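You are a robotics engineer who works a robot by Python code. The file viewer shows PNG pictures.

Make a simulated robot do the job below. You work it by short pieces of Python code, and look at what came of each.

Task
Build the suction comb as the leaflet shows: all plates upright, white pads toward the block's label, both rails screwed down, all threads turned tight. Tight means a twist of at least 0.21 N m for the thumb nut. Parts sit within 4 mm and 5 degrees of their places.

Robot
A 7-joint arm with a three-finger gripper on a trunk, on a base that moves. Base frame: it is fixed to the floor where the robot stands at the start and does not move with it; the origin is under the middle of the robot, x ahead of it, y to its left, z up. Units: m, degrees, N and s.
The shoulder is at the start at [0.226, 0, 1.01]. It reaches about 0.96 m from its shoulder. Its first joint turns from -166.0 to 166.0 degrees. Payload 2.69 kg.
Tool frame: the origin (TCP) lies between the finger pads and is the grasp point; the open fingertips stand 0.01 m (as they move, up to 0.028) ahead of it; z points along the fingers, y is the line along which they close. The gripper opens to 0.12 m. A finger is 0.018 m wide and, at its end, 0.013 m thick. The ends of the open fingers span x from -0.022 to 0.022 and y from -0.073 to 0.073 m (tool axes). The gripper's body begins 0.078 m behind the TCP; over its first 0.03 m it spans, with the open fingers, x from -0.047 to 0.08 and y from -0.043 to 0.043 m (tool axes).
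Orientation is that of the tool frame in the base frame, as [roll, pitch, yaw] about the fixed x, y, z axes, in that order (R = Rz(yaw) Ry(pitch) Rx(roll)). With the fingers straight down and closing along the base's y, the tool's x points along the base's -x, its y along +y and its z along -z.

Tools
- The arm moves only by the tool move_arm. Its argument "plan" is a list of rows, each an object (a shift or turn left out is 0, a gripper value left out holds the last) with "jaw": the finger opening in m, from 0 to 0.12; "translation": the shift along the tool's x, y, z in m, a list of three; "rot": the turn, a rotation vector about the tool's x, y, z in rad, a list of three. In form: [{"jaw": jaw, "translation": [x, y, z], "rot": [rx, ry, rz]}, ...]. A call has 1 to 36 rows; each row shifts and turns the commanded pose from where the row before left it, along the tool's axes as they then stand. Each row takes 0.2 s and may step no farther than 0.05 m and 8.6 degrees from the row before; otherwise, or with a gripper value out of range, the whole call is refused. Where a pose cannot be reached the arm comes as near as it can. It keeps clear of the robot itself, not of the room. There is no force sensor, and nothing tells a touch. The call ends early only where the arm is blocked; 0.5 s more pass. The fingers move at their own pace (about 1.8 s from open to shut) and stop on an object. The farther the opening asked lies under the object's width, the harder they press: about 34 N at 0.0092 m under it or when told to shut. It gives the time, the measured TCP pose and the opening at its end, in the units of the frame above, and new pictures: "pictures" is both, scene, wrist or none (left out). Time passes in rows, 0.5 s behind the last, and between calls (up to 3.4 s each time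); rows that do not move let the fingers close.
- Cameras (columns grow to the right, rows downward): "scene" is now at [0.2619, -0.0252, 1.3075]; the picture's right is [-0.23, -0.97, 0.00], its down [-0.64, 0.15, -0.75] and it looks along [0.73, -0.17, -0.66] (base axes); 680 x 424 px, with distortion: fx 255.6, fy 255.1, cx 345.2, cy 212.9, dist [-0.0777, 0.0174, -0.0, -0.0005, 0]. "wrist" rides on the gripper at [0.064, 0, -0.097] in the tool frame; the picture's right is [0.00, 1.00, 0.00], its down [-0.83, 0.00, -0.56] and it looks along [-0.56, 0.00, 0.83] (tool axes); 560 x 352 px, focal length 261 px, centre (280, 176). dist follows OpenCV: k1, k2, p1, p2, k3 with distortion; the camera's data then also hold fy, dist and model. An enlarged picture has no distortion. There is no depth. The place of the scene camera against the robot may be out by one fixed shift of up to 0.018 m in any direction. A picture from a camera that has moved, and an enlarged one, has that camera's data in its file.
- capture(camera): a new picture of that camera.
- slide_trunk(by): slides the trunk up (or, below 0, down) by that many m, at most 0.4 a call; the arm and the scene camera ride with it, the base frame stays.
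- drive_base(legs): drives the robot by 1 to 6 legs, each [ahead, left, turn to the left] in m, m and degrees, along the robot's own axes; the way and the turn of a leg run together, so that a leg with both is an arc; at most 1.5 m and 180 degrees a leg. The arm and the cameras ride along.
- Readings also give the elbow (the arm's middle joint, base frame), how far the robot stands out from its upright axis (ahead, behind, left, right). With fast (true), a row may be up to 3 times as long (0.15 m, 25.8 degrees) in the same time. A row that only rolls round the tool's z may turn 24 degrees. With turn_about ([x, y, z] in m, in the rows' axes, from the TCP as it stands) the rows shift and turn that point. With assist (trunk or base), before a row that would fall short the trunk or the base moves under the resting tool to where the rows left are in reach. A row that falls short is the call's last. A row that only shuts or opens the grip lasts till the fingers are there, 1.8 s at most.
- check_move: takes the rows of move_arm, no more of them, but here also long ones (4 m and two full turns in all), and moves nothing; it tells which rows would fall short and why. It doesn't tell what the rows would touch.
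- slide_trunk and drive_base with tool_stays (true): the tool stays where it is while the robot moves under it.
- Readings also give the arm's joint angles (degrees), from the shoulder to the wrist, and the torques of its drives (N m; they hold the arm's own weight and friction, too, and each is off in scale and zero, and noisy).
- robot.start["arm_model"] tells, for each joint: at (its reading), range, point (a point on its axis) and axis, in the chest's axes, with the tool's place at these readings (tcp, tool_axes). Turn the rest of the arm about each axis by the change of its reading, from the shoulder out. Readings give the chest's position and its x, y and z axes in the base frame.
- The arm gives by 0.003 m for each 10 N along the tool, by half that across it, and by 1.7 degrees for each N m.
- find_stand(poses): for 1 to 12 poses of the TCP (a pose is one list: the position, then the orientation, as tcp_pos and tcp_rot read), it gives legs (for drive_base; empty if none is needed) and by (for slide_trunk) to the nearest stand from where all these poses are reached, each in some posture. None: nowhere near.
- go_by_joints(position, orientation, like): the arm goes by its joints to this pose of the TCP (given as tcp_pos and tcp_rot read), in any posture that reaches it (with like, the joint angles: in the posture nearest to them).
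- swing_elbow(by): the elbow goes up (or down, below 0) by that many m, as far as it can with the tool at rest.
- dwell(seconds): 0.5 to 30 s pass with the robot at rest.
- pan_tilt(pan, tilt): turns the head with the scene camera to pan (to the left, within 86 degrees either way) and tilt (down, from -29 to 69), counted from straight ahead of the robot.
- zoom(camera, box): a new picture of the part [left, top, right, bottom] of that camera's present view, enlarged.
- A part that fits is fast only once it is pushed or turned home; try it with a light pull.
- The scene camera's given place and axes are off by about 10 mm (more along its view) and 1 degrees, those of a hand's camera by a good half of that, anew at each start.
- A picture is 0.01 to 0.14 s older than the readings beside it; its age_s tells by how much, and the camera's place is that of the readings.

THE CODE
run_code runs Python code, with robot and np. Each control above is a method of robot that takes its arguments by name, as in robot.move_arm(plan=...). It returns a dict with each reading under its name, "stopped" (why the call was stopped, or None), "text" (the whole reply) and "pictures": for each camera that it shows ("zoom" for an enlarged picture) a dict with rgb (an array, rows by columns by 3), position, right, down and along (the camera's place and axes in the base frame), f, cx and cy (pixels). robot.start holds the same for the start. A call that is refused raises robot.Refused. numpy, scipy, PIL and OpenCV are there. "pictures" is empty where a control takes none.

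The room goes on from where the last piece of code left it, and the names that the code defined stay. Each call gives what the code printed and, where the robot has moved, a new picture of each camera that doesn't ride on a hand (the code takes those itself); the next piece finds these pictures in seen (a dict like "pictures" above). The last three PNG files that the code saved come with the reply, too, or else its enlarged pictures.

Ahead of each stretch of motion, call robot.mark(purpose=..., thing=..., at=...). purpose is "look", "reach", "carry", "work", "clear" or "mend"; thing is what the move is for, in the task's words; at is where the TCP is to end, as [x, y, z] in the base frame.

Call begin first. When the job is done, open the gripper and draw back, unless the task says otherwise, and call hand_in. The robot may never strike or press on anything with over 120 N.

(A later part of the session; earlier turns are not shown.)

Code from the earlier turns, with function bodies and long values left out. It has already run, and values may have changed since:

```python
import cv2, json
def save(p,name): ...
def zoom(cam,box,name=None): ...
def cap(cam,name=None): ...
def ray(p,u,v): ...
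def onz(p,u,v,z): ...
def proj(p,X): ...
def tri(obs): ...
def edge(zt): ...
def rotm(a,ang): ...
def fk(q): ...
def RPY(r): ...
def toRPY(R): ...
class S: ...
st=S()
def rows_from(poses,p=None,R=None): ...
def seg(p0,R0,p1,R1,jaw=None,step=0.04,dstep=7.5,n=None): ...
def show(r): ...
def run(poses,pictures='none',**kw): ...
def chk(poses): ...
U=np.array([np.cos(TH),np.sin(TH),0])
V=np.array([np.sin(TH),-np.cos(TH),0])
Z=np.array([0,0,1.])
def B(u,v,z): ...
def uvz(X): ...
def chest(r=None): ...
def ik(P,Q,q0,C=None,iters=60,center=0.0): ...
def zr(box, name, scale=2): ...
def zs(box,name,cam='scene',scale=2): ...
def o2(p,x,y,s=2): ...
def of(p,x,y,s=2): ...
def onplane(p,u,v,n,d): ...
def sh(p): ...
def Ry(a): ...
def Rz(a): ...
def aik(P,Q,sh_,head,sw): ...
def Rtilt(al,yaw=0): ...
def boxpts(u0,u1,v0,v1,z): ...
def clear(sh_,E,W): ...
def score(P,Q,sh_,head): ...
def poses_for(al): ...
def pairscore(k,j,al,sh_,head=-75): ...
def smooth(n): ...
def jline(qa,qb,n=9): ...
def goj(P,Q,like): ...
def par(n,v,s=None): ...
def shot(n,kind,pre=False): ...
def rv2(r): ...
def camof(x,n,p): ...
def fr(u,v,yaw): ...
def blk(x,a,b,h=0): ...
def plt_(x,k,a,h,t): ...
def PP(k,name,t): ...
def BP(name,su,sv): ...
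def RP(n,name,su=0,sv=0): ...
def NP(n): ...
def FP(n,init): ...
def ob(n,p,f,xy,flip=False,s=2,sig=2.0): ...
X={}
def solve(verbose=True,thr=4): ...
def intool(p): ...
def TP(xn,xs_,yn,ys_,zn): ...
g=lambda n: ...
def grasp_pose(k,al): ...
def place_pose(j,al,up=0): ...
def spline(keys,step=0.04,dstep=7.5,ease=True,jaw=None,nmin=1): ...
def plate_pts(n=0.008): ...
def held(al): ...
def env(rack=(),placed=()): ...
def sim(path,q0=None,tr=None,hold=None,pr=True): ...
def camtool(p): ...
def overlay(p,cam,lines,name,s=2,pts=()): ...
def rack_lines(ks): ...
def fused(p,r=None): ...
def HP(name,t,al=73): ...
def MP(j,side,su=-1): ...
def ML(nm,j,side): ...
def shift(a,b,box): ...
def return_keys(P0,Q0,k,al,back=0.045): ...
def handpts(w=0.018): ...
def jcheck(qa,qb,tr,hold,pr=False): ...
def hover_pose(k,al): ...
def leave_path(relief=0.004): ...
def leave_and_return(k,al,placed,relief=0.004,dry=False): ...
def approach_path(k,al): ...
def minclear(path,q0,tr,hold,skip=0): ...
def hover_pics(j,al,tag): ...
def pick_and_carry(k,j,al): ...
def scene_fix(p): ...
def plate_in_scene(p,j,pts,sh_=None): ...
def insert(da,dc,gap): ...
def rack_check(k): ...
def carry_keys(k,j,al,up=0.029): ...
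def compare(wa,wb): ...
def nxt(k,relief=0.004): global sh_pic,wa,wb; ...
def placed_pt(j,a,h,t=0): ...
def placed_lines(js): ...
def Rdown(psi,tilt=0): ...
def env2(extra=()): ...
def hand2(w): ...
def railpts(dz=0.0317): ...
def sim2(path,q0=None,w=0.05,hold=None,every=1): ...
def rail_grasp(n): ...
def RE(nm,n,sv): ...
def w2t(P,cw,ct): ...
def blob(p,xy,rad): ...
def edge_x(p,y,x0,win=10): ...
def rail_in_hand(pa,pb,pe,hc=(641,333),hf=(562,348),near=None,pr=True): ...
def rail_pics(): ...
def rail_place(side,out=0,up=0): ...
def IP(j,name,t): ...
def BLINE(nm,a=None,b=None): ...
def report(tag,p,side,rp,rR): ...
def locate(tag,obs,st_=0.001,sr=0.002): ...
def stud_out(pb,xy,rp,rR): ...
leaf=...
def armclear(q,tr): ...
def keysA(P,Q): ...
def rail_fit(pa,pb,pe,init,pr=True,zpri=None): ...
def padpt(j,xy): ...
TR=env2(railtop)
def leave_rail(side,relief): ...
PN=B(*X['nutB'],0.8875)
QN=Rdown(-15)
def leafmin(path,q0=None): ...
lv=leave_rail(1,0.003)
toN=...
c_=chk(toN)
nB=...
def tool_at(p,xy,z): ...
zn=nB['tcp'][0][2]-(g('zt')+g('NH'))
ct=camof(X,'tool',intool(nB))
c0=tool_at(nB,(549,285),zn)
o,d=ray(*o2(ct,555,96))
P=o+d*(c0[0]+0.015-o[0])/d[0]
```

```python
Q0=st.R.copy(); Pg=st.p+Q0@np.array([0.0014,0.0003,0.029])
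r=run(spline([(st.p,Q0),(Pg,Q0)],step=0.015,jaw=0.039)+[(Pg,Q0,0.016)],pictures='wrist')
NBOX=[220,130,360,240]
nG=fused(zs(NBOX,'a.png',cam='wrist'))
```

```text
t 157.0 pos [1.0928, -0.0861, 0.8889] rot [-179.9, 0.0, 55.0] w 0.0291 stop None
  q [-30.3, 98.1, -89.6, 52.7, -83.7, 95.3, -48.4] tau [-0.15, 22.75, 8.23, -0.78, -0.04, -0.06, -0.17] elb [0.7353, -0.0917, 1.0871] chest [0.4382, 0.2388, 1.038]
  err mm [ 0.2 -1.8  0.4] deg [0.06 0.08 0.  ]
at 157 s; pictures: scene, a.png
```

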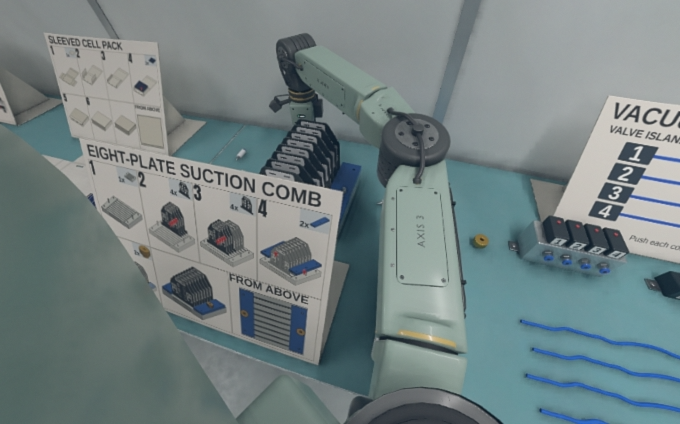

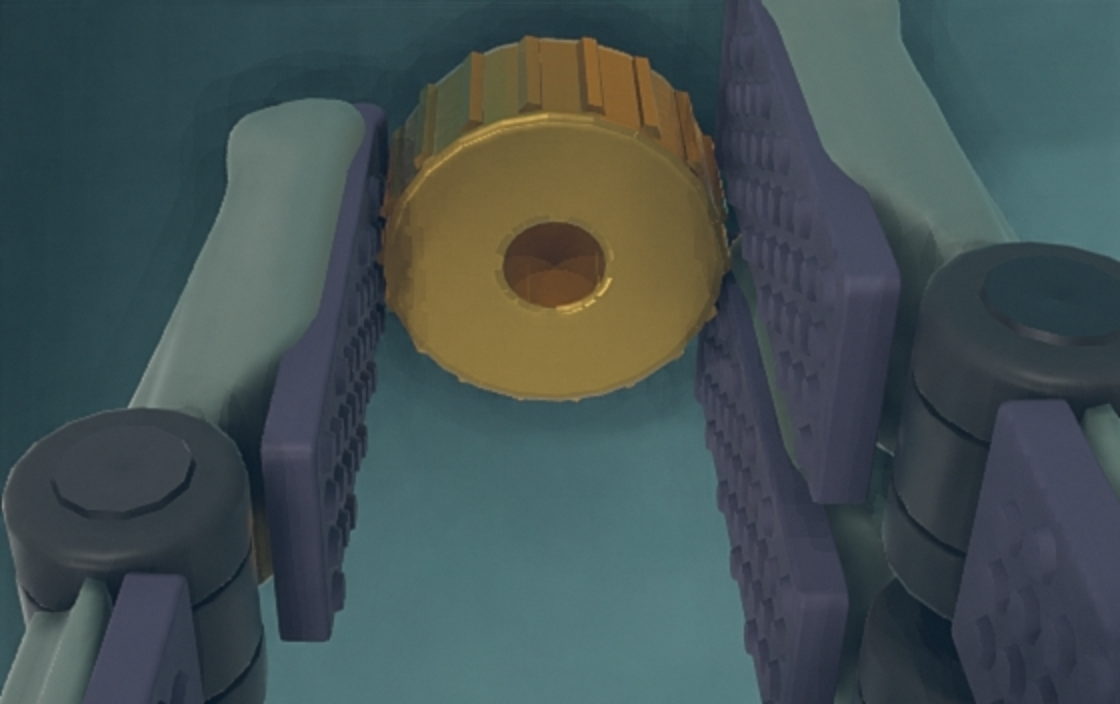

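```python
def nut_fit(p,xy=(555,265),pr=True):
    """nut top centre in the tool frame from the brass outline's width and the hole"""
    im=cv2.GaussianBlur(p['rgb'],(0,0),0.8).astype(np.float32); c=np.array(xy,float)
    for _ in range(2): c,sz=blob({'rgb':np.repeat(p['rgb'][:,:,1:2],3,2)},c,(52,43))
    return c,sz
c_n,sz=nut_fit(nG); print(c_n,sz)
for z_ in (0.0155,0.0165,0.0175): print(tool_at(nG,c_n,z_)*1000,'dia',np.linalg.norm(tool_at(nG,(385,258),z_)-tool_at(nG,(727,262),z_)))
NZ=0.0166; NB=NZ+0.0205   # nut top and bottom in the tool frame
PS=blk(X,0.1,0,g('hs')+NB); QS=Rdown(-160); print(uvz(PS))
keys=[(st.p,st.R),(st.p+Z*0.05+B(0.003,0,0),st.R),(B(0.806,0.742,0.995),Rdown(-45)),(B(0.832,0.68,1.0),Rdown(-95)),(B(0.831,0.625,0.985),Rdown(-140)),(PS+Z*0.022,QS)]
cN=spline(keys,step=0.035,dstep=8); nutp=np.array([[0.015*np.cos(a),0.015*np.sin(a),z] for a in np.arange(0,6.28,0.5) for z in (NZ,NB)])
sim2(cN,w=0.03,hold=nutp,every=2); print(leafmin(cN).min()); c_=chk(cN)
```

```text
[554.4059 264.8621] (85.3, 103.1)
[ 0.7262  0.1272 15.5   ] dia 0.028681766526302523
[ 0.0779  0.1642 16.5   ] dia 0.028925483829275896
[-0.5703  0.2011 17.5   ] dia 0.029169201132249266
[0.8276 0.6097 0.9467]
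[0.7836 0.7669 0.9075]  -15 [-31  99 -89  52 -83  97 -49] e0.0000 elb [0.51 0.54 1.1 ] arm 0.029 hand 0.023 part 0.015
[0.7923 0.7615 0.9685]  -22 [-34 104 -87  46 -82 102 -57] e0.0000 elb [0.53 0.53 1.13] arm 0.011 hand 0.035 part 0.051
[0.8019 0.7485 0.9908]  -38 [-35 106 -86  46 -81 104 -72] e0.0000 elb [0.53 0.52 1.14] arm 0.006 hand 0.027 part 0.041
[0.8116 0.7328 0.9966]  -54 [-35 106 -85  49 -81 104 -85] e0.0000 elb [0.53 0.52 1.14] arm 0.007 hand 0.016 part 0.030
[0.8224 0.7133 0.9987]  -69 [-35 106 -84  53 -81 104 -96] e0.0000 elb [0.53 0.52 1.14] arm 0.008 hand 0.011 part 0.022
[0.8303 0.6924 0.9998]  -85 [ -34  106  -83   58  -80  104 -108] e0.0000 elb [0.52 0.53 1.14] arm 0.012 hand 0.015 part 0.025
[0.832  0.6723 0.9996] -101 [ -33  105  -81   63  -80  105 -120] e0.0000 elb [0.51 0.53 1.14] arm 0.018 hand 0.015 part 0.027
[0.8318 0.6515 0.9955] -117 [ -31  105  -80   69  -80  104 -131] e0.0000 elb [0.5  0.53 1.13] arm 0.026 hand 0.017 part 0.027
[0.8313 0.6323 0.9886] -133 [ -30  104  -79   74  -80  104 -143] e0.0000 elb [0.5  0.53 1.13] arm 0.032 hand 0.015 part 0.028
[0.83   0.6177 0.9792] -149 [ -29  102  -78   78  -80  104 -156] e0.0000 elb [0.49 0.54 1.12] arm 0.038 hand 0.020 part 0.025
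[0.8276 0.6097 0.9687] -160 [ -28  101  -78   81  -81  104 -166] e0.0000 elb [0.48 0.54 1.11] arm 0.042 hand 0.022 part 0.025
0.039
every row is in reach
at 157 s; pictures: scene
```

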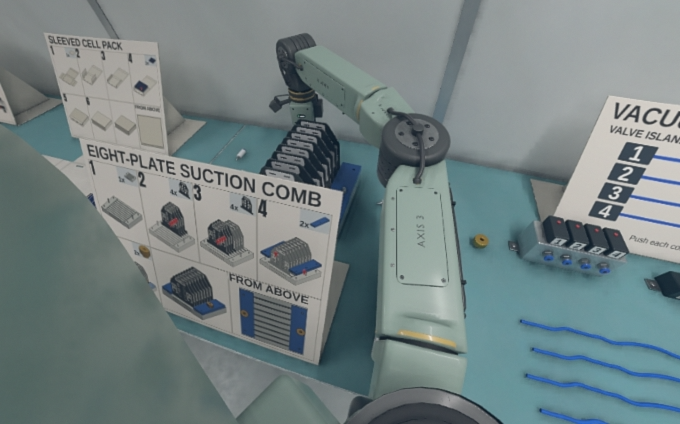

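```python
robot.mark(purpose='carry',thing='first thumb nut',at=PS.tolist()); r=run(cN,pictures='wrist'); save(r['pictures']['wrist'],'c.png')
nH=fused(zs(NBOX,'a.png',cam='wrist')); nH2=fused(zs([215,70,365,180],'b.png',cam='wrist')); print(nut_fit(nH))
```

```text
t 161.7 pos [1.0266, 0.0642, 0.9693] rot [-179.9, -0.3, -159.9] w 0.0291 stop None
  q [-27.4, 103.0, -80.0, 80.4, -78.5, 102.0, -166.7] tau [0.23, 19.11, 10.94, -1.4, -0.07, -0.14, -0.17] elb [0.7149, -0.1011, 1.1225] chest [0.4393, 0.2389, 1.0379]
  err mm [ 0.7 -0.8  0.6] deg [-0.2   0.25  0.1 ]
(array([554.4806, 265.062 ]), (85.6, 103.0))
at 162 s; pictures: scene, c.png, a.png, b.png
```

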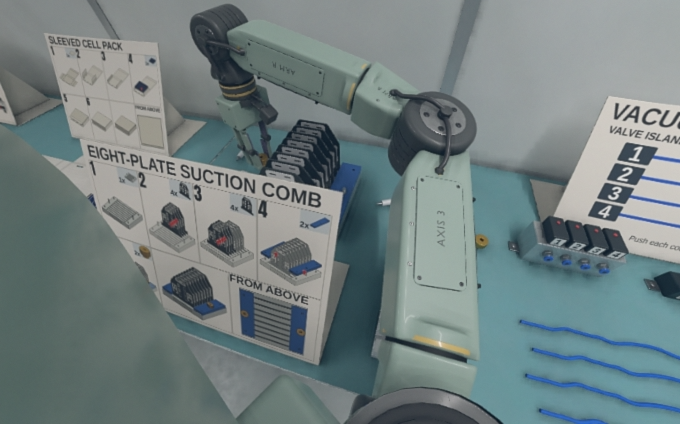

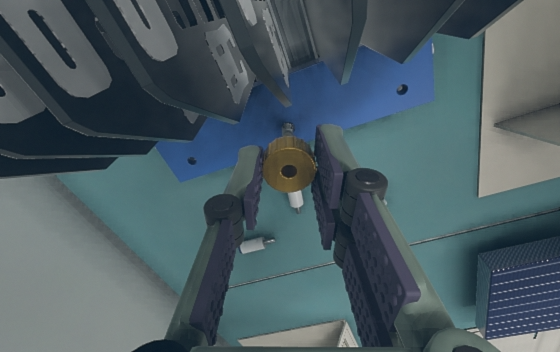

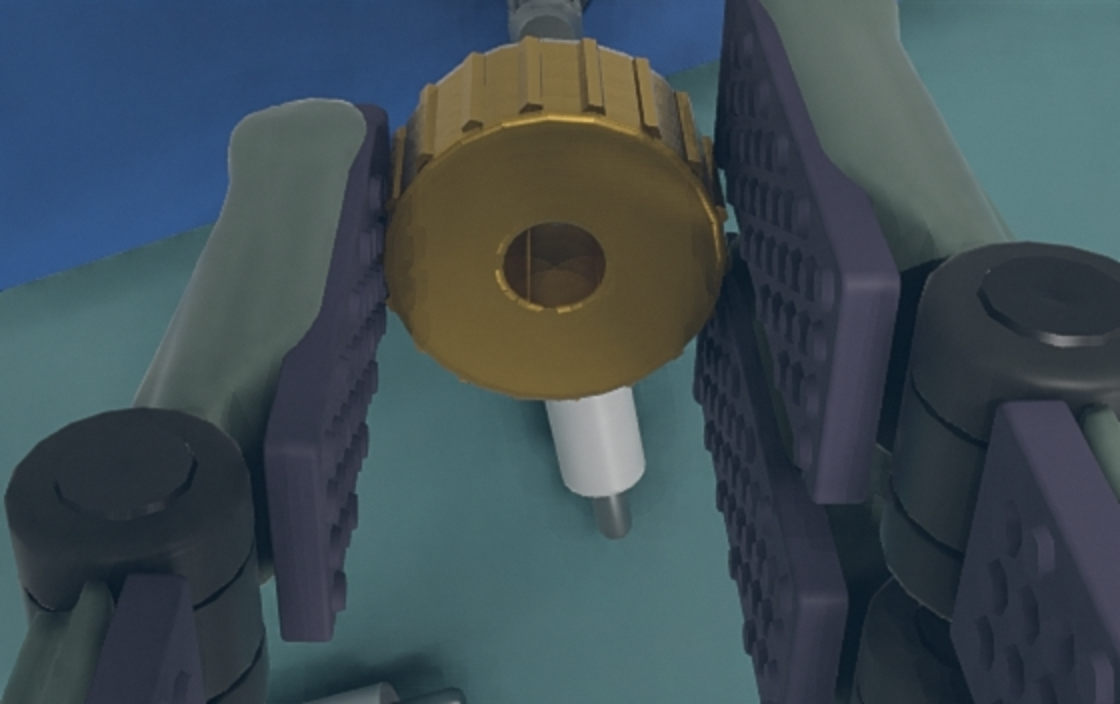

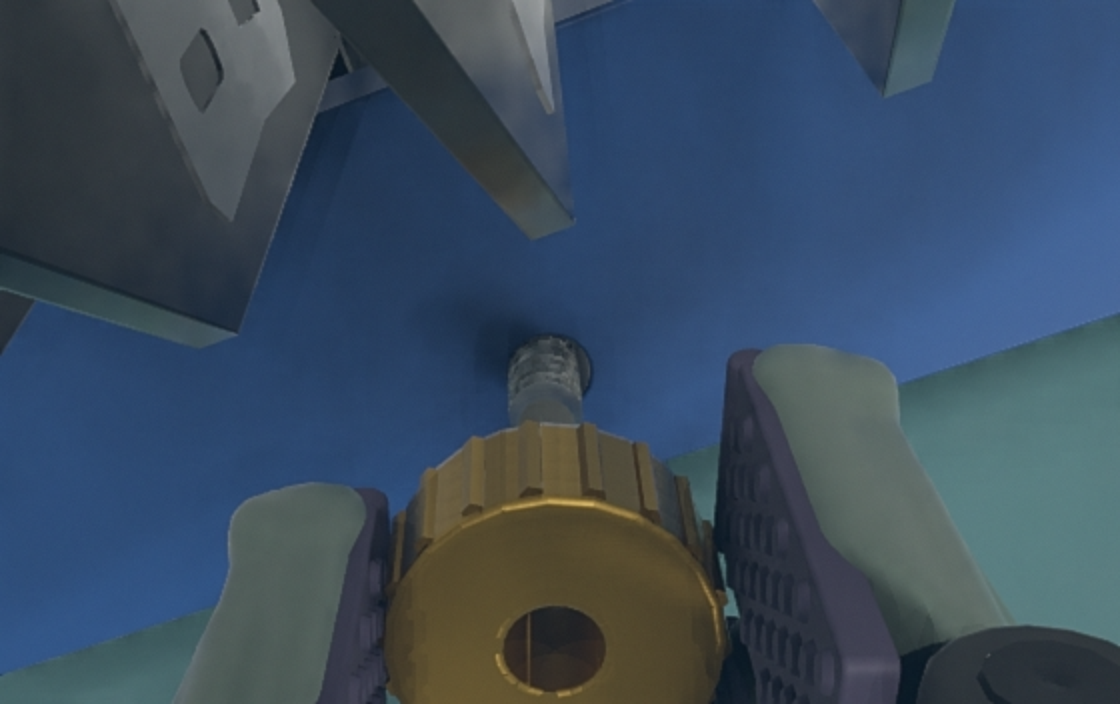

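```python
def stud_offset(side,pic,top_far_xy,hole_xy=None):
    """stud in the tool frame: rail plane from its two pin holes, stud from the far rim of its flat top"""
    P,R=pic['tcp']; ct0=camof(X,'tool',intool(cap('wrist'))); rays=[]
    for b in (-0.08,0.08):
        Ht=R.T@(blk(X,side*0.1,b,0.014)-P); u,v=proj(ct0,Ht)[0]; z=zoom('wrist',[u-30,v-19,u+30,v+19]); cz=camof(X,'tool',intool(z)); c0=proj(cz,Ht)[0]*2
        im=cv2.GaussianBlur(z['rgb'].astype(np.float32),(0,0),1.5)[:,:,2]; th=0.72*np.median(im); n,lab,stats,cen=cv2.connectedComponentsWithStats(cv2.morphologyEx((im<th).astype(np.uint8),cv2.MORPH_CLOSE,np.ones((15,15),np.uint8)))
        i=1+np.argmin(np.linalg.norm(cen[1:]*2-c0,axis=1)+1000*(stats[1:,4]<200)); hull=cv2.convexHull(np.argwhere(lab==i)[:,::-1].astype(np.int32)); m=cv2.moments(hull); c=np.array([m['m10'],m['m01']])/m['m00']+0.5
        overlay(z,cz,[],'h%d.png'%(b>0),pts=[(onz(cz,*c,Ht[2]),(255,255,0))]); rays.append((cz,c))
    up=R.T@Z; d0=up@(R.T@(blk(X,0,0,0.014)-P))
    pts=lambda d:[onplane(cz,*c,up,d) for cz,c in rays]
    for _ in range(3):
        a,b=pts(d0); oc=ct0['position']@up; d0=oc+(d0-oc)*0.16/np.linalg.norm(a-b)
    a,b=pts(d0); mid=(a+b)/2; print('rail hole mid in tool',np.round(mid*1000,2),'expected',np.round(R.T@(blk(X,side*0.1,0,0.014)-P)*1000,2))
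    ct=camof(X,'tool',intool(pic))
    if hole_xy: print('centre hole',np.round(onplane(*o2(ct,*hole_xy),up,d0)*1000,2))
    T_=onplane(*o2(ct,*top_far_xy),up,d0+0.0138)-np.array([0.00285,0,0]); print('stud top in tool',np.round(T_*1000,2)); return T_,mid
T_,mid=stud_offset(1,nH2,(546,399),(551,371))
zs([265,110,310,140],'a.png',cam='wrist')
```

```text
rail hole mid in tool [ 0.21  1.01 73.65] expected [ 0.14  0.48 73.47]
centre hole [ 0.45  1.15 73.65]
stud top in tool [ 0.44  0.26 59.86]
at 162 s; pictures: h0.png, h1.png, a.png
```

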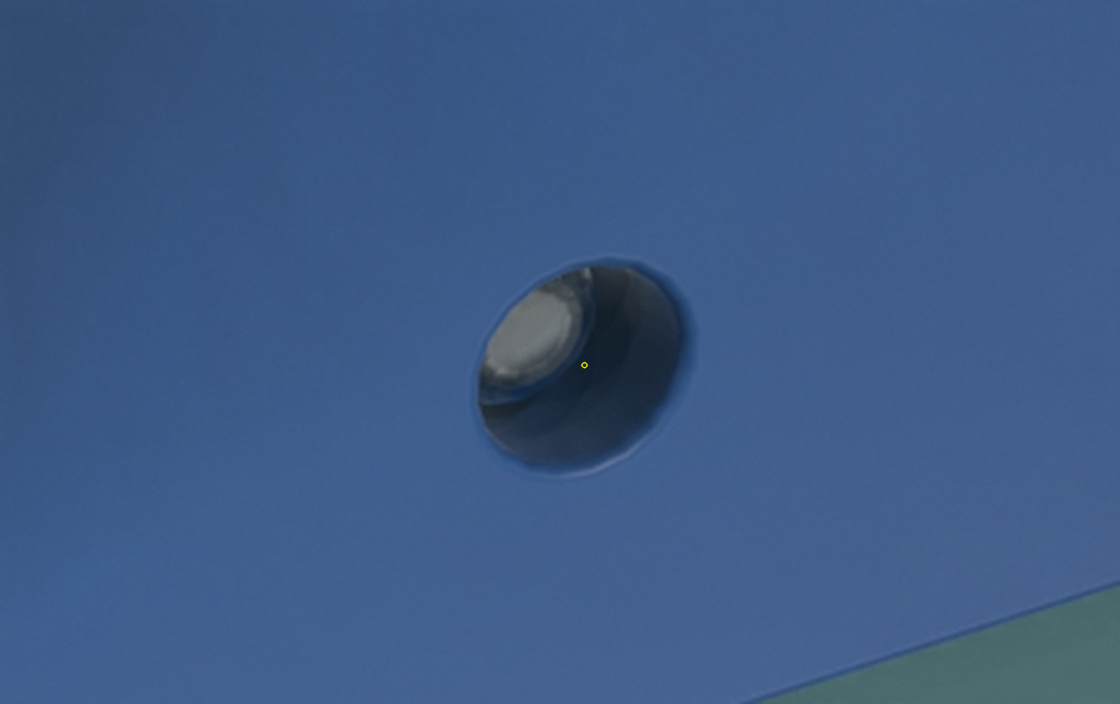

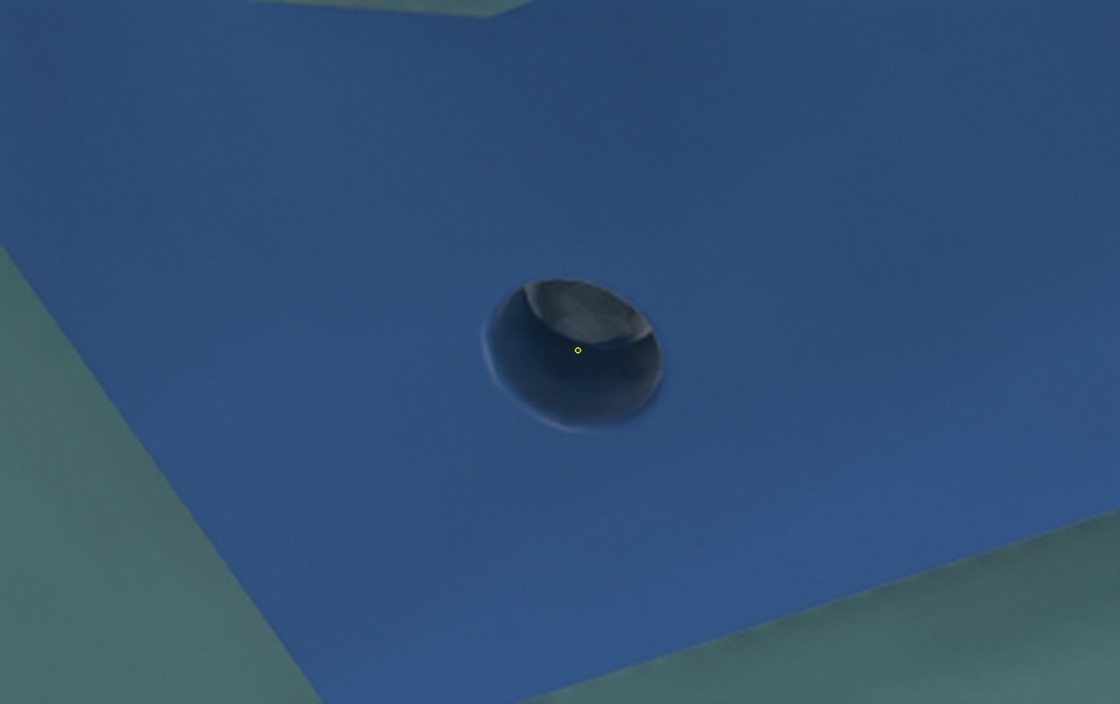

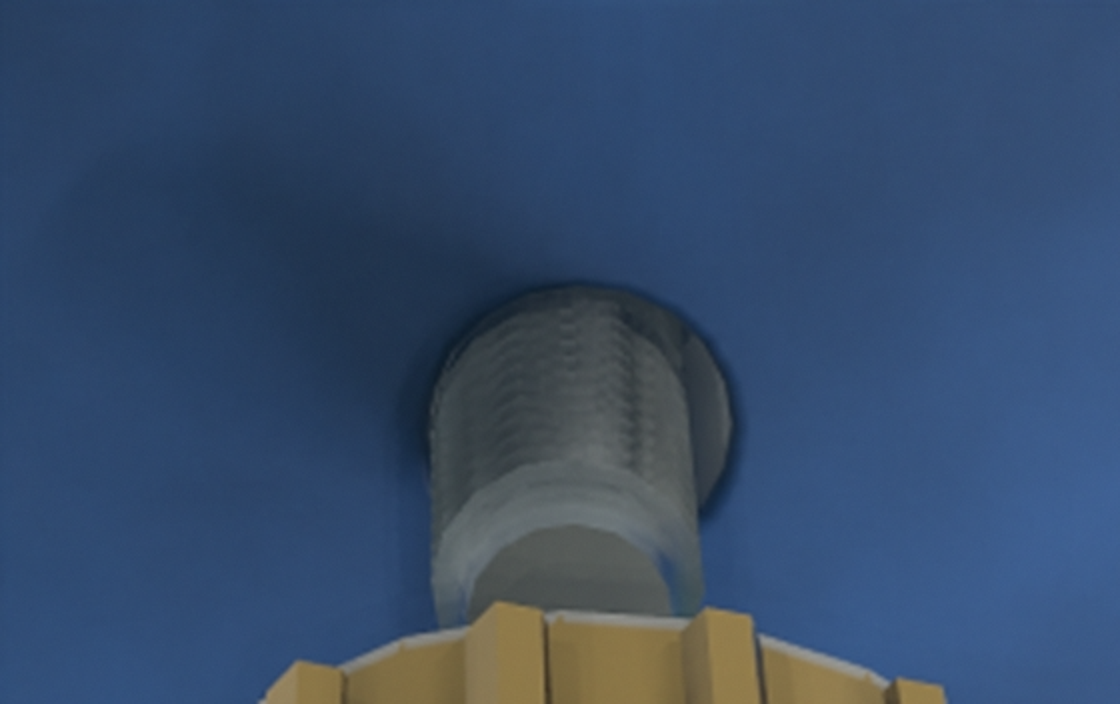

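```python
P0,Q0=st.p.copy(),st.R.copy(); dl=Q0@np.array([0.00035,0.0001,0])
pth=[(P0+dl-Z*d,Q0,None) for d in (0.006,0.014,0.020,0.024,0.027)]
r=run(pth,pictures='wrist'); print((camtool(r['pictures']['wrist'])[0]-st.p)*1000)
def rail_plane(side):
    p=fused(cap('wrist')); P,R=p['tcp']; ct0=camof(X,'tool',intool(p)); rays=[]
    for b in (-0.08,0.08):
        Ht=R.T@(blk(X,side*0.1,b,0.014)-P); u,v=proj(ct0,Ht)[0]; z=zoom('wrist',[u-30,v-19,u+30,v+19]); cz=camof(X,'tool',intool(z)); c0=proj(cz,Ht)[0]*2
        im=cv2.GaussianBlur(z['rgb'].astype(np.float32),(0,0),1.5)[:,:,2]; th=0.72*np.median(im); n,lab,stats,cen=cv2.connectedComponentsWithStats(cv2.morphologyEx((im<th).astype(np.uint8),cv2.MORPH_CLOSE,np.ones((15,15),np.uint8)))
        i=1+np.argmin(np.linalg.norm(cen[1:]*2-c0,axis=1)+1000*(stats[1:,4]<200)); hull=cv2.convexHull(np.argwhere(lab==i)[:,::-1].astype(np.int32)); m=cv2.moments(hull); rays.append((cz,np.array([m['m10'],m['m01']])/m['m00']+0.5))
    up=R.T@Z; d0=up@(R.T@(blk(X,0,0,0.014)-P)); pts=lambda d:[onplane(cz,*c,up,d) for cz,c in rays]
    for _ in range(3):
        a,b=pts(d0); oc=ct0['position']@up; d0=oc+(d0-oc)*0.16/np.linalg.norm(a-b)
    a,b=pts(d0); mid=(a+b)/2; print('rail hole mid in tool',np.round(mid*1000,2),'expected',np.round(R.T@(blk(X,side*0.1,0,0.014)-P)*1000,2)); return mid
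mid=rail_plane(1); nI=fused(zs(NBOX,'a.png',cam='wrist')); print(nut_fit(nI)); save(r['pictures']['wrist'],'c.png')
```

```text
t 162.9 pos [1.0264, 0.0639, 0.9416] rot [-179.8, -0.2, -160.0] w 0.0291 stop None
  q [-26.8, 101.0, -81.6, 82.5, -80.1, 99.8, -165.9] tau [-0.27, 18.58, 10.7, -1.83, 0.05, 0.07, -0.21] elb [0.7149, -0.1058, 1.1107] chest [0.4393, 0.2389, 1.0379]
  err mm [ 0.9 -1.  -0.1] deg [-0.26  0.12  0.  ]
[-0.1795 -0.9321  0.5483]
rail hole mid in tool [ 0.27  1.17 46.16] expected [-0.51  0.66 45.96]
(array([554.6628, 265.2316]), (85.5, 103.0))
at 163 s; pictures: scene, a.png, c.png
```

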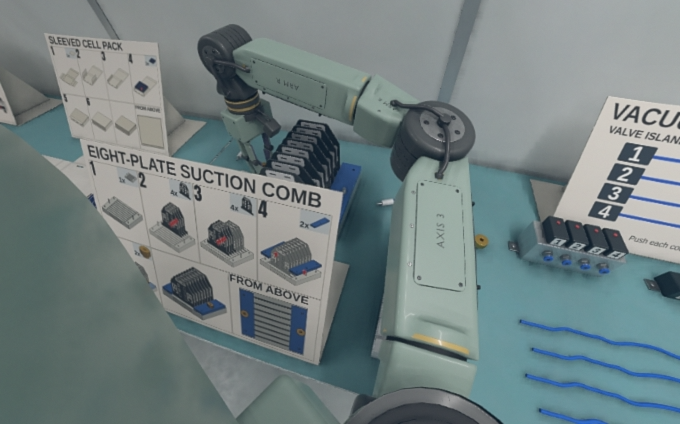

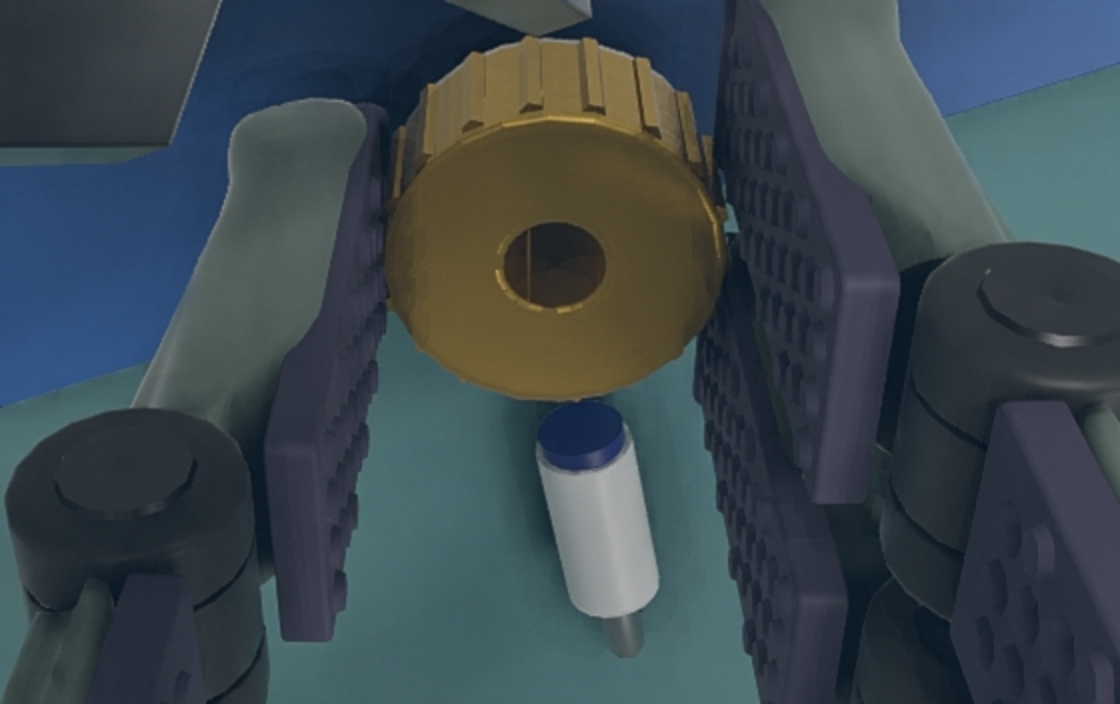

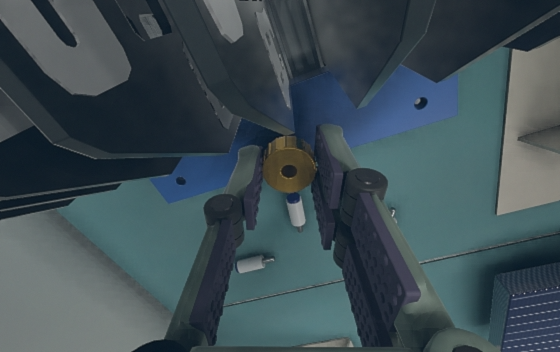

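```python
P0,Q0=st.p.copy(),st.R.copy()
r=run([(P0-Z*0.003,Q0,None),(P0-Z*0.006,Q0,None)],pictures='wrist'); print((camtool(r['pictures']['wrist'])[0]-st.p)*1000)
mid=rail_plane(1); nI=fused(zs(NBOX,'a.png',cam='wrist')); print(nut_fit(nI))
```

```text
t 163.5 pos [1.0258, 0.0637, 0.9401] rot [-179.8, -0.2, -159.9] w 0.0291 stop None
  q [-26.6, 100.7, -81.7, 82.8, -80.2, 99.6, -165.9] tau [-0.79, 15.41, 7.58, -1.3, -0.02, -0.06, -0.05] elb [0.7136, -0.1036, 1.1074] chest [0.439, 0.2391, 1.0381]
  err mm [ 0.3 -1.2  4.4] deg [-0.26  0.12  0.1 ]
[-0.2488 -0.07    3.7258]
rail hole mid in tool [-0.27  0.94 43.94] expected [-0.59  0.4  42.52]
(array([554.4639, 263.2077]), (85.8, 103.0))
at 164 s; pictures: scene, a.png
```

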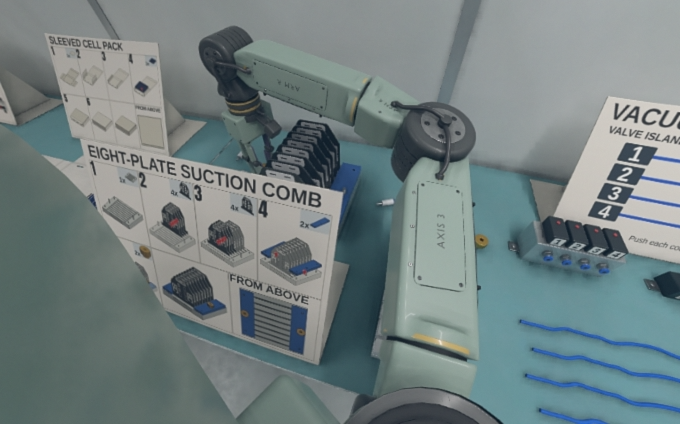

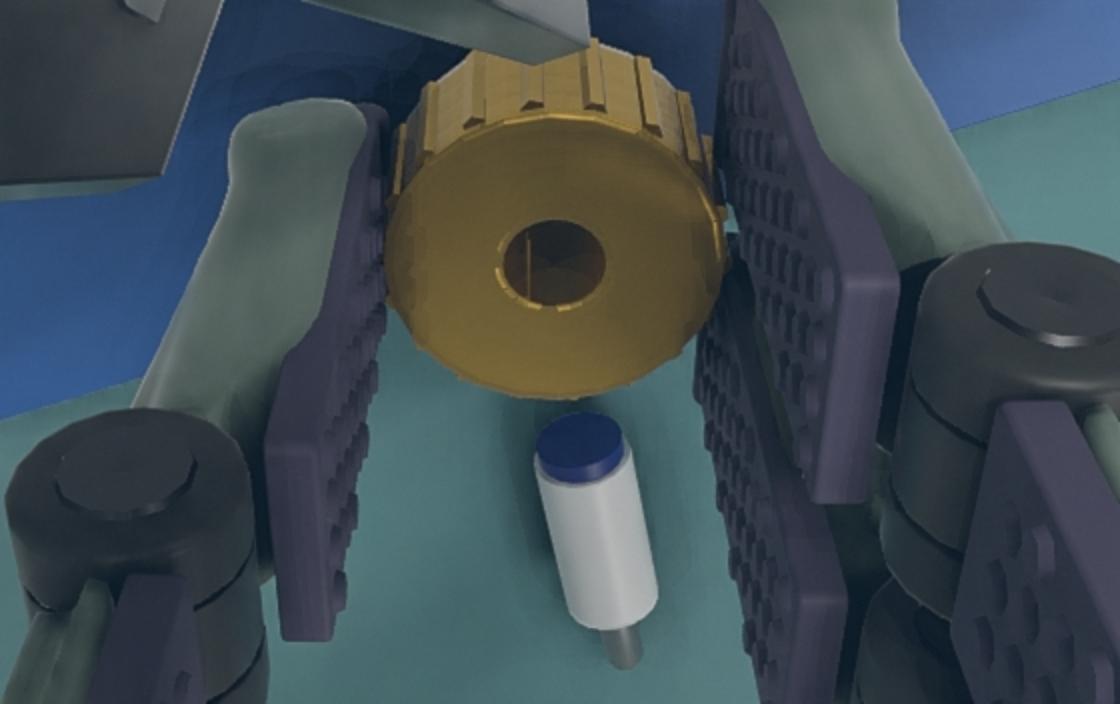

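```python
def psi_now(): return np.degrees(np.arctan2(st.R[:,0]@V,st.R[:,0]@U))
def roll(P,Q,deg,per=23.0,jaw=None):
    n=int(np.ceil(abs(deg)/per)); return [(P,Q@Rz(np.radians(deg*k/n)),jaw) for k in range(1,n+1)]
robot.mark(purpose='work',thing='first thumb nut',at=st.p.tolist())
P1=st.p+Z*0.001; Q1=st.R@Rz(np.radians(8))
pth=[(P1,Q1,None)]+roll(P1,Q1,172,per=22)
print([round(TR.query(P+hand2(0.029)@Q.T)[0].min(),3) for P,Q,_ in pth])
r=run(pth,pictures='wrist'); print((camtool(r['pictures']['wrist'])[0]-st.p)*1000)
nJ=fused(zs(NBOX,'a.png',cam='wrist')); print(nut_fit(nJ)); save(r['pictures']['wrist'],'c.png'); mid=rail_plane(1)
```

```text
[np.float64(0.013), np.float64(0.006), np.float64(0.012), np.float64(0.006), np.float64(0.009), np.float64(0.008), np.float64(0.013), np.float64(0.013), np.float64(0.009)]
t 165.7 pos [1.0276, 0.0646, 0.9394] rot [-180.0, -0.3, 20.0] w 0.0291 stop None
  q [-25.9, 110.7, -92.9, 83.1, -69.1, 89.5, 11.8] tau [0.76, 17.0, 8.53, -2.83, -0.01, 0.71, -0.09] elb [0.7037, -0.0957, 1.165] chest [0.4392, 0.2391, 1.038]
  err mm [ 2.1 -0.3  2.7] deg [ 0.1  -0.28  0.  ]
[1.3072 0.0196 2.837 ]
(array([554.2112, 263.0808]), (98.9, 116.5))
rail hole mid in tool [ 0.24 -0.53 43.3 ] expected [-0.84 -0.39 42.65]
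at 166 s; pictures: scene, a.png, c.png
```

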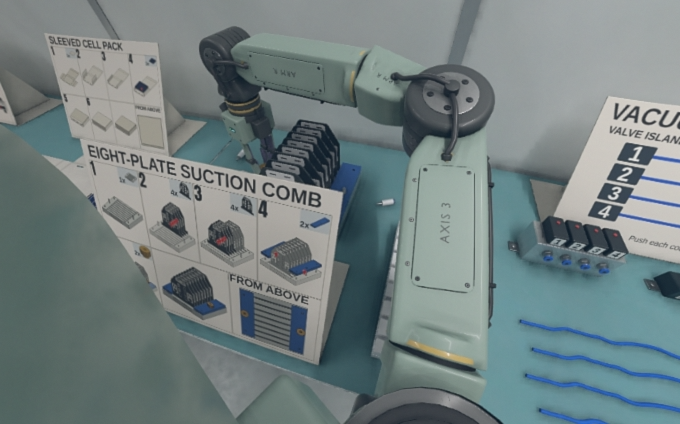

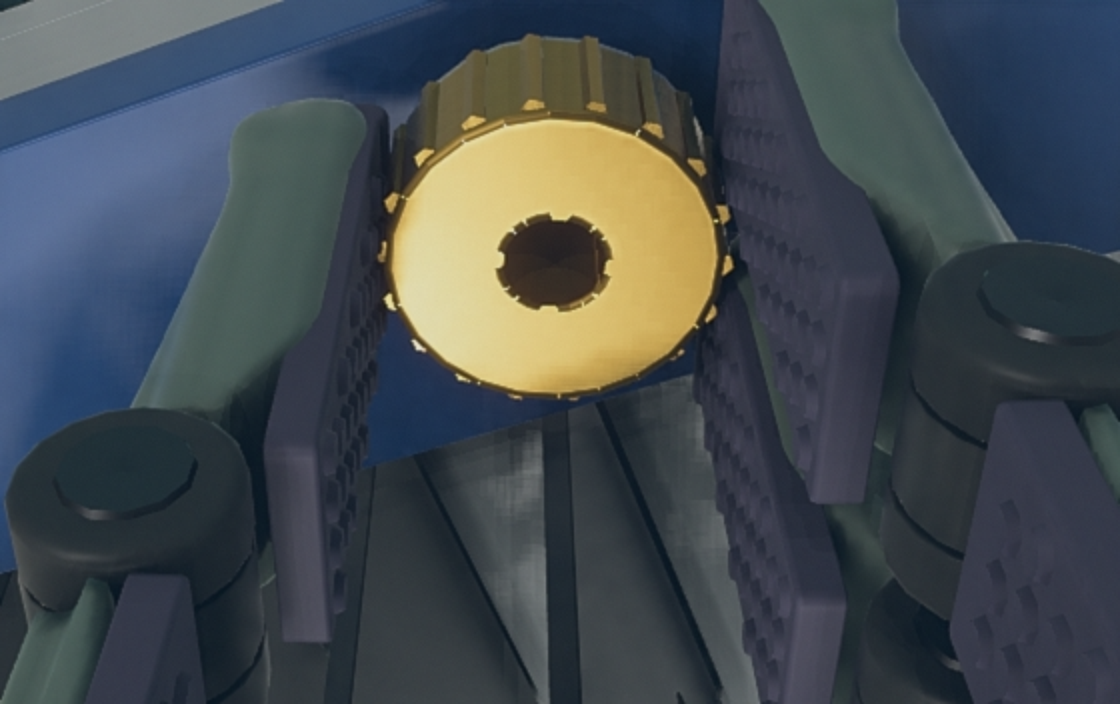

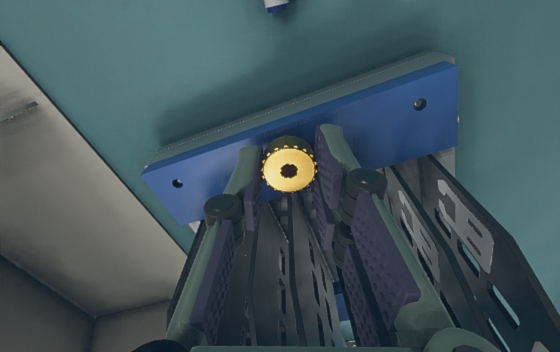

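```python
import inspect
print(st.p, psi_now())
print({k:v for k,v in st.last.items() if k not in ('pictures','text')})
p=robot.capture(camera='wrist')
from PIL import Image
Image.fromarray(p['pictures']['wrist']['rgb']).resize((1120,704),Image.LANCZOS).save('w.png')
```

```text
[1.0255 0.0649 0.9367] 20.00000000000004
{'stopped': None, 'time': 165.7, 'tcp_pos': [1.0276, 0.0646, 0.9394], 'tcp_rot': [-180.0, -0.3, 20.0], 'width': 0.0291, 'joint angles': [-25.9, 110.7, -92.9, 83.1, -69.1, 89.5, 11.8], 'joint torques': [0.76, 17.0, 8.53, -2.83, -0.01, 0.71, -0.09], 'elbow': [0.7037, -0.0957, 1.165], "joints allow a turn about the tool's z of": [160.0, -180.0], 'trunk travel left (down, up)': [-0.614, -0.001], 'robot x, y, heading': [0.4104, 0.3626, -76.9], 'stands out': [0.586, 0.306, 0.619, 0.306], 'chest position': [0.4392, 0.2391, 1.038], 'chest axes': [[0.2301, -0.9732, 0.0002], [0.9732, 0.2301, 0.0001], [-0.0001, 0.0002, 1.0]], 'head pan, tilt': [44.0, 52.0]}
at 166 s; pictures: w.png
```

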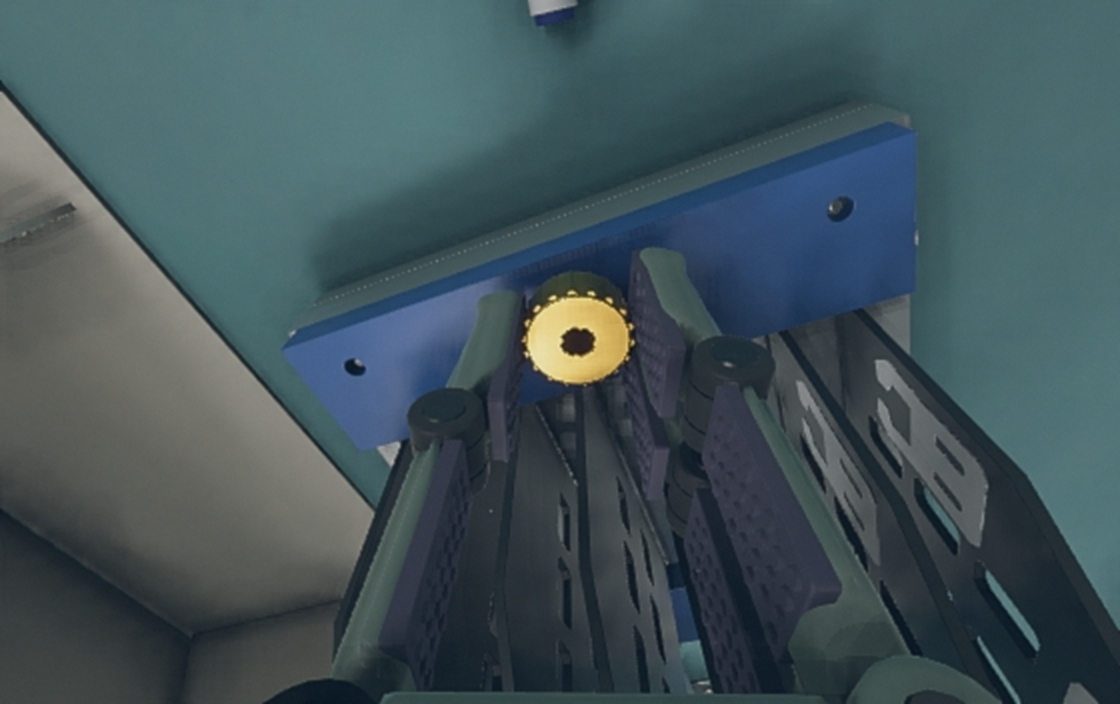

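```python
robot.mark(purpose='work',thing='left thumb nut',at=[float(x) for x in st.p])
P=st.p+np.array([0,0,0.0022]); Q=st.R.copy()
r=run([(P,Q,0.016),(P,Q,0.0355)],pictures='wrist')
print(r['joint torques'],r['width'])
NBOX=[220,130,360,240]
p=zs(NBOX,'n.png',cam='wrist')
c,sz=nut_fit(p); print(c,sz)
m=rail_plane(1)
print('nut top in tool (z=16.6)',tool_at(p,c*2 if c[0]<400 else c,0.0166)*1000)
```

```text
t 166.4 pos [1.0261, 0.0635, 0.9405] rot [179.8, 0.1, 19.9] w 0.0349 stop None
  q [-26.1, 110.9, -93.0, 82.9, -69.1, 89.9, 11.9] tau [-0.77, 18.54, 10.4, -3.44, -0.03, 0.06, -0.19] elb [0.7013, -0.098, 1.1606] chest [0.4392, 0.2389, 1.0379]
  err mm [ 0.6 -1.4  1.6] deg [-0.22  0.03 -0.1 ]
[-0.77, 18.54, 10.4, -3.44, -0.03, 0.06, -0.19] 0.0349
[544.603  248.2646] (92.8, 115.4)
rail hole mid in tool [ 1.6  -1.67 44.13] expected [ 0.58 -0.75 43.61]
nut top in tool (z=16.6) [ 1.6763 -0.6909 16.6   ]
at 166 s; pictures: scene, n.png
```

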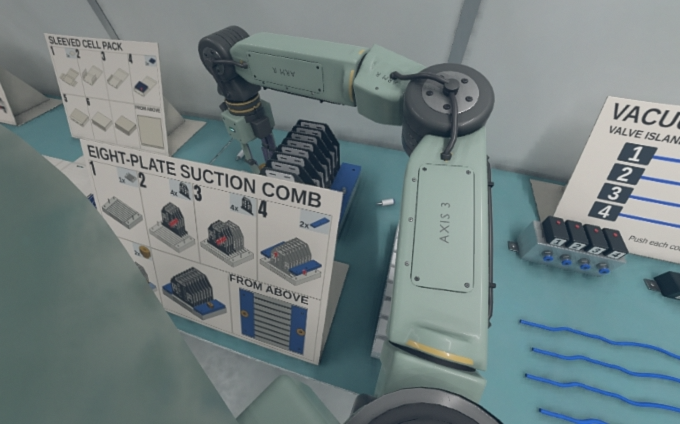

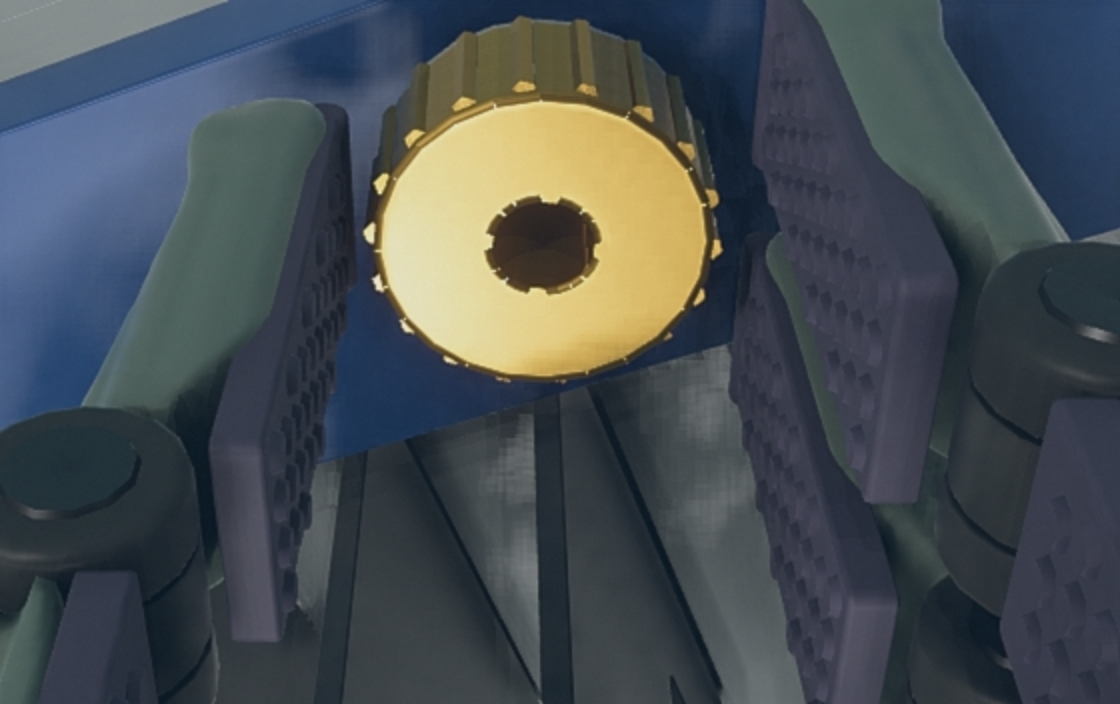

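```python
Pf=st.p+np.array([0.0007,0,-0.0075])
path=[(Pf,Rdown(a),0.036) for a in range(20,-161,-15)]
sim2(path,w=0.036)
print(blk(X,0.1,0,0.014), g('hs'), g('NH'))
```

```text
[0.8279 0.6099 0.9314]   20 [-26 110 -93  84 -70  89  12] e0.0000 elb [0.48 0.53 1.16] arm 0.039 hand 0.008 part 0.000
[0.8279 0.6099 0.9314]    5 [-26 109 -92  84 -71  90  -3] e0.0000 elb [0.48 0.53 1.15] arm 0.039 hand 0.008 part 0.000
[0.8279 0.6099 0.9314]  -10 [-26 108 -91  84 -72  91 -17] e0.0000 elb [0.48 0.53 1.15] arm 0.039 hand 0.008 part 0.000
[0.8279 0.6099 0.9314]  -25 [-26 107 -90  84 -73  92 -32] e0.0000 elb [0.48 0.53 1.14] arm 0.039 hand 0.008 part 0.000
[0.8279 0.6099 0.9314]  -40 [-26 106 -89  84 -74  93 -47] e0.0000 elb [0.48 0.53 1.14] arm 0.039 hand 0.008 part 0.000
[0.8279 0.6099 0.9314]  -55 [-26 105 -88  84 -75  94 -61] e0.0000 elb [0.48 0.54 1.13] arm 0.039 hand 0.003 part 0.000
[0.8279 0.6099 0.9314]  -70 [-26 104 -87  84 -76  95 -76] e0.0000 elb [0.48 0.54 1.13] arm 0.039 hand 0.008 part 0.000
[0.8279 0.6099 0.9314]  -85 [-26 103 -86  84 -77  96 -91] e0.0000 elb [0.48 0.54 1.12] arm 0.039 hand 0.004 part 0.000
[0.8279 0.6099 0.9314] -100 [ -26  103  -85   84  -78   96 -106] e0.0000 elb [0.48 0.54 1.12] arm 0.039 hand 0.006 part 0.000
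[0.8279 0.6099 0.9314] -115 [ -26  102  -84   84  -79   97 -121] e0.0000 elb [0.48 0.54 1.12] arm 0.039 hand 0.006 part 0.000
[0.8279 0.6099 0.9314] -130 [ -26  101  -83   84  -79   98 -136] e0.0000 elb [0.48 0.54 1.11] arm 0.039 hand 0.005 part 0.000
[0.8279 0.6099 0.9314] -145 [ -26  101  -83   84  -80   98 -150] e0.0000 elb [0.48 0.54 1.11] arm 0.039 hand 0.008 part 0.000
[0.8279 0.6099 0.9314] -160 [ -26  100  -82   84  -81   99 -165] e0.0000 elb [0.48 0.54 1.11] arm 0.039 hand 0.008 part 0.000
[1.0259 0.065  0.8959] 0.027694438405809606 0.020413806478090612
at 166 s; pictures: none, as the robot has not moved
```

```python
def stroke(a0,a1,P,jo=0.036,jc=0.016,release=True,pictures='wrist',press=0.0):
    """open (if release), wind back to a0, close, turn clockwise to a1"""
    Q=st.R.copy(); cur=psi_now(); 
    if cur<a0-1: cur+=360
    path=[]
    if release: path+=[(st.p.copy(),Q,jo)]
    if np.linalg.norm(P-st.p)>1e-5: path+=[(P,Q,jo)]
    path+=roll(P,Q,a0-cur,jaw=jo); Qa=path[-1][1]
    path+=[(P,Qa,jc)]
    P2=P-np.array([0,0,press])
    if press>0: path+=[(P2,Qa,jc)]
    path+=roll(P2,Qa,a1-a0,jaw=jc)
    return path
PL=st.p+np.array([0.0007,0,-0.0008])
robot.mark(purpose='work',thing='left thumb nut',at=[float(x) for x in PL])
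path=stroke(-160,20,PL,jo=0.0355,release=False,press=0.001)
r=run(path,pictures='wrist')
p=zs(NBOX,'n.png',cam='wrist'); c,sz=nut_fit(p); print(c,sz)
m=rail_plane(1)
```

```text
t 171.5 pos [1.0259, 0.0653, 0.9375] rot [180.0, -0.2, 20.0] w 0.0288 stop None
  q [-26.0, 110.4, -92.7, 83.1, -69.5, 89.8, 11.8] tau [0.83, 17.2, 8.89, -3.64, -0.54, -0.34, -0.16] elb [0.7035, -0.0976, 1.1591] chest [0.439, 0.239, 1.038]
  err mm [-0.3  0.4  0.4] deg [ 0.07 -0.19  0.  ]
[553.9305 261.18  ] (98.2, 116.6)
rail hole mid in tool [ 0.45 -0.61 42.55] expected [-0.45 -0.01 41.5 ]
at 171 s; pictures: scene, n.png
```

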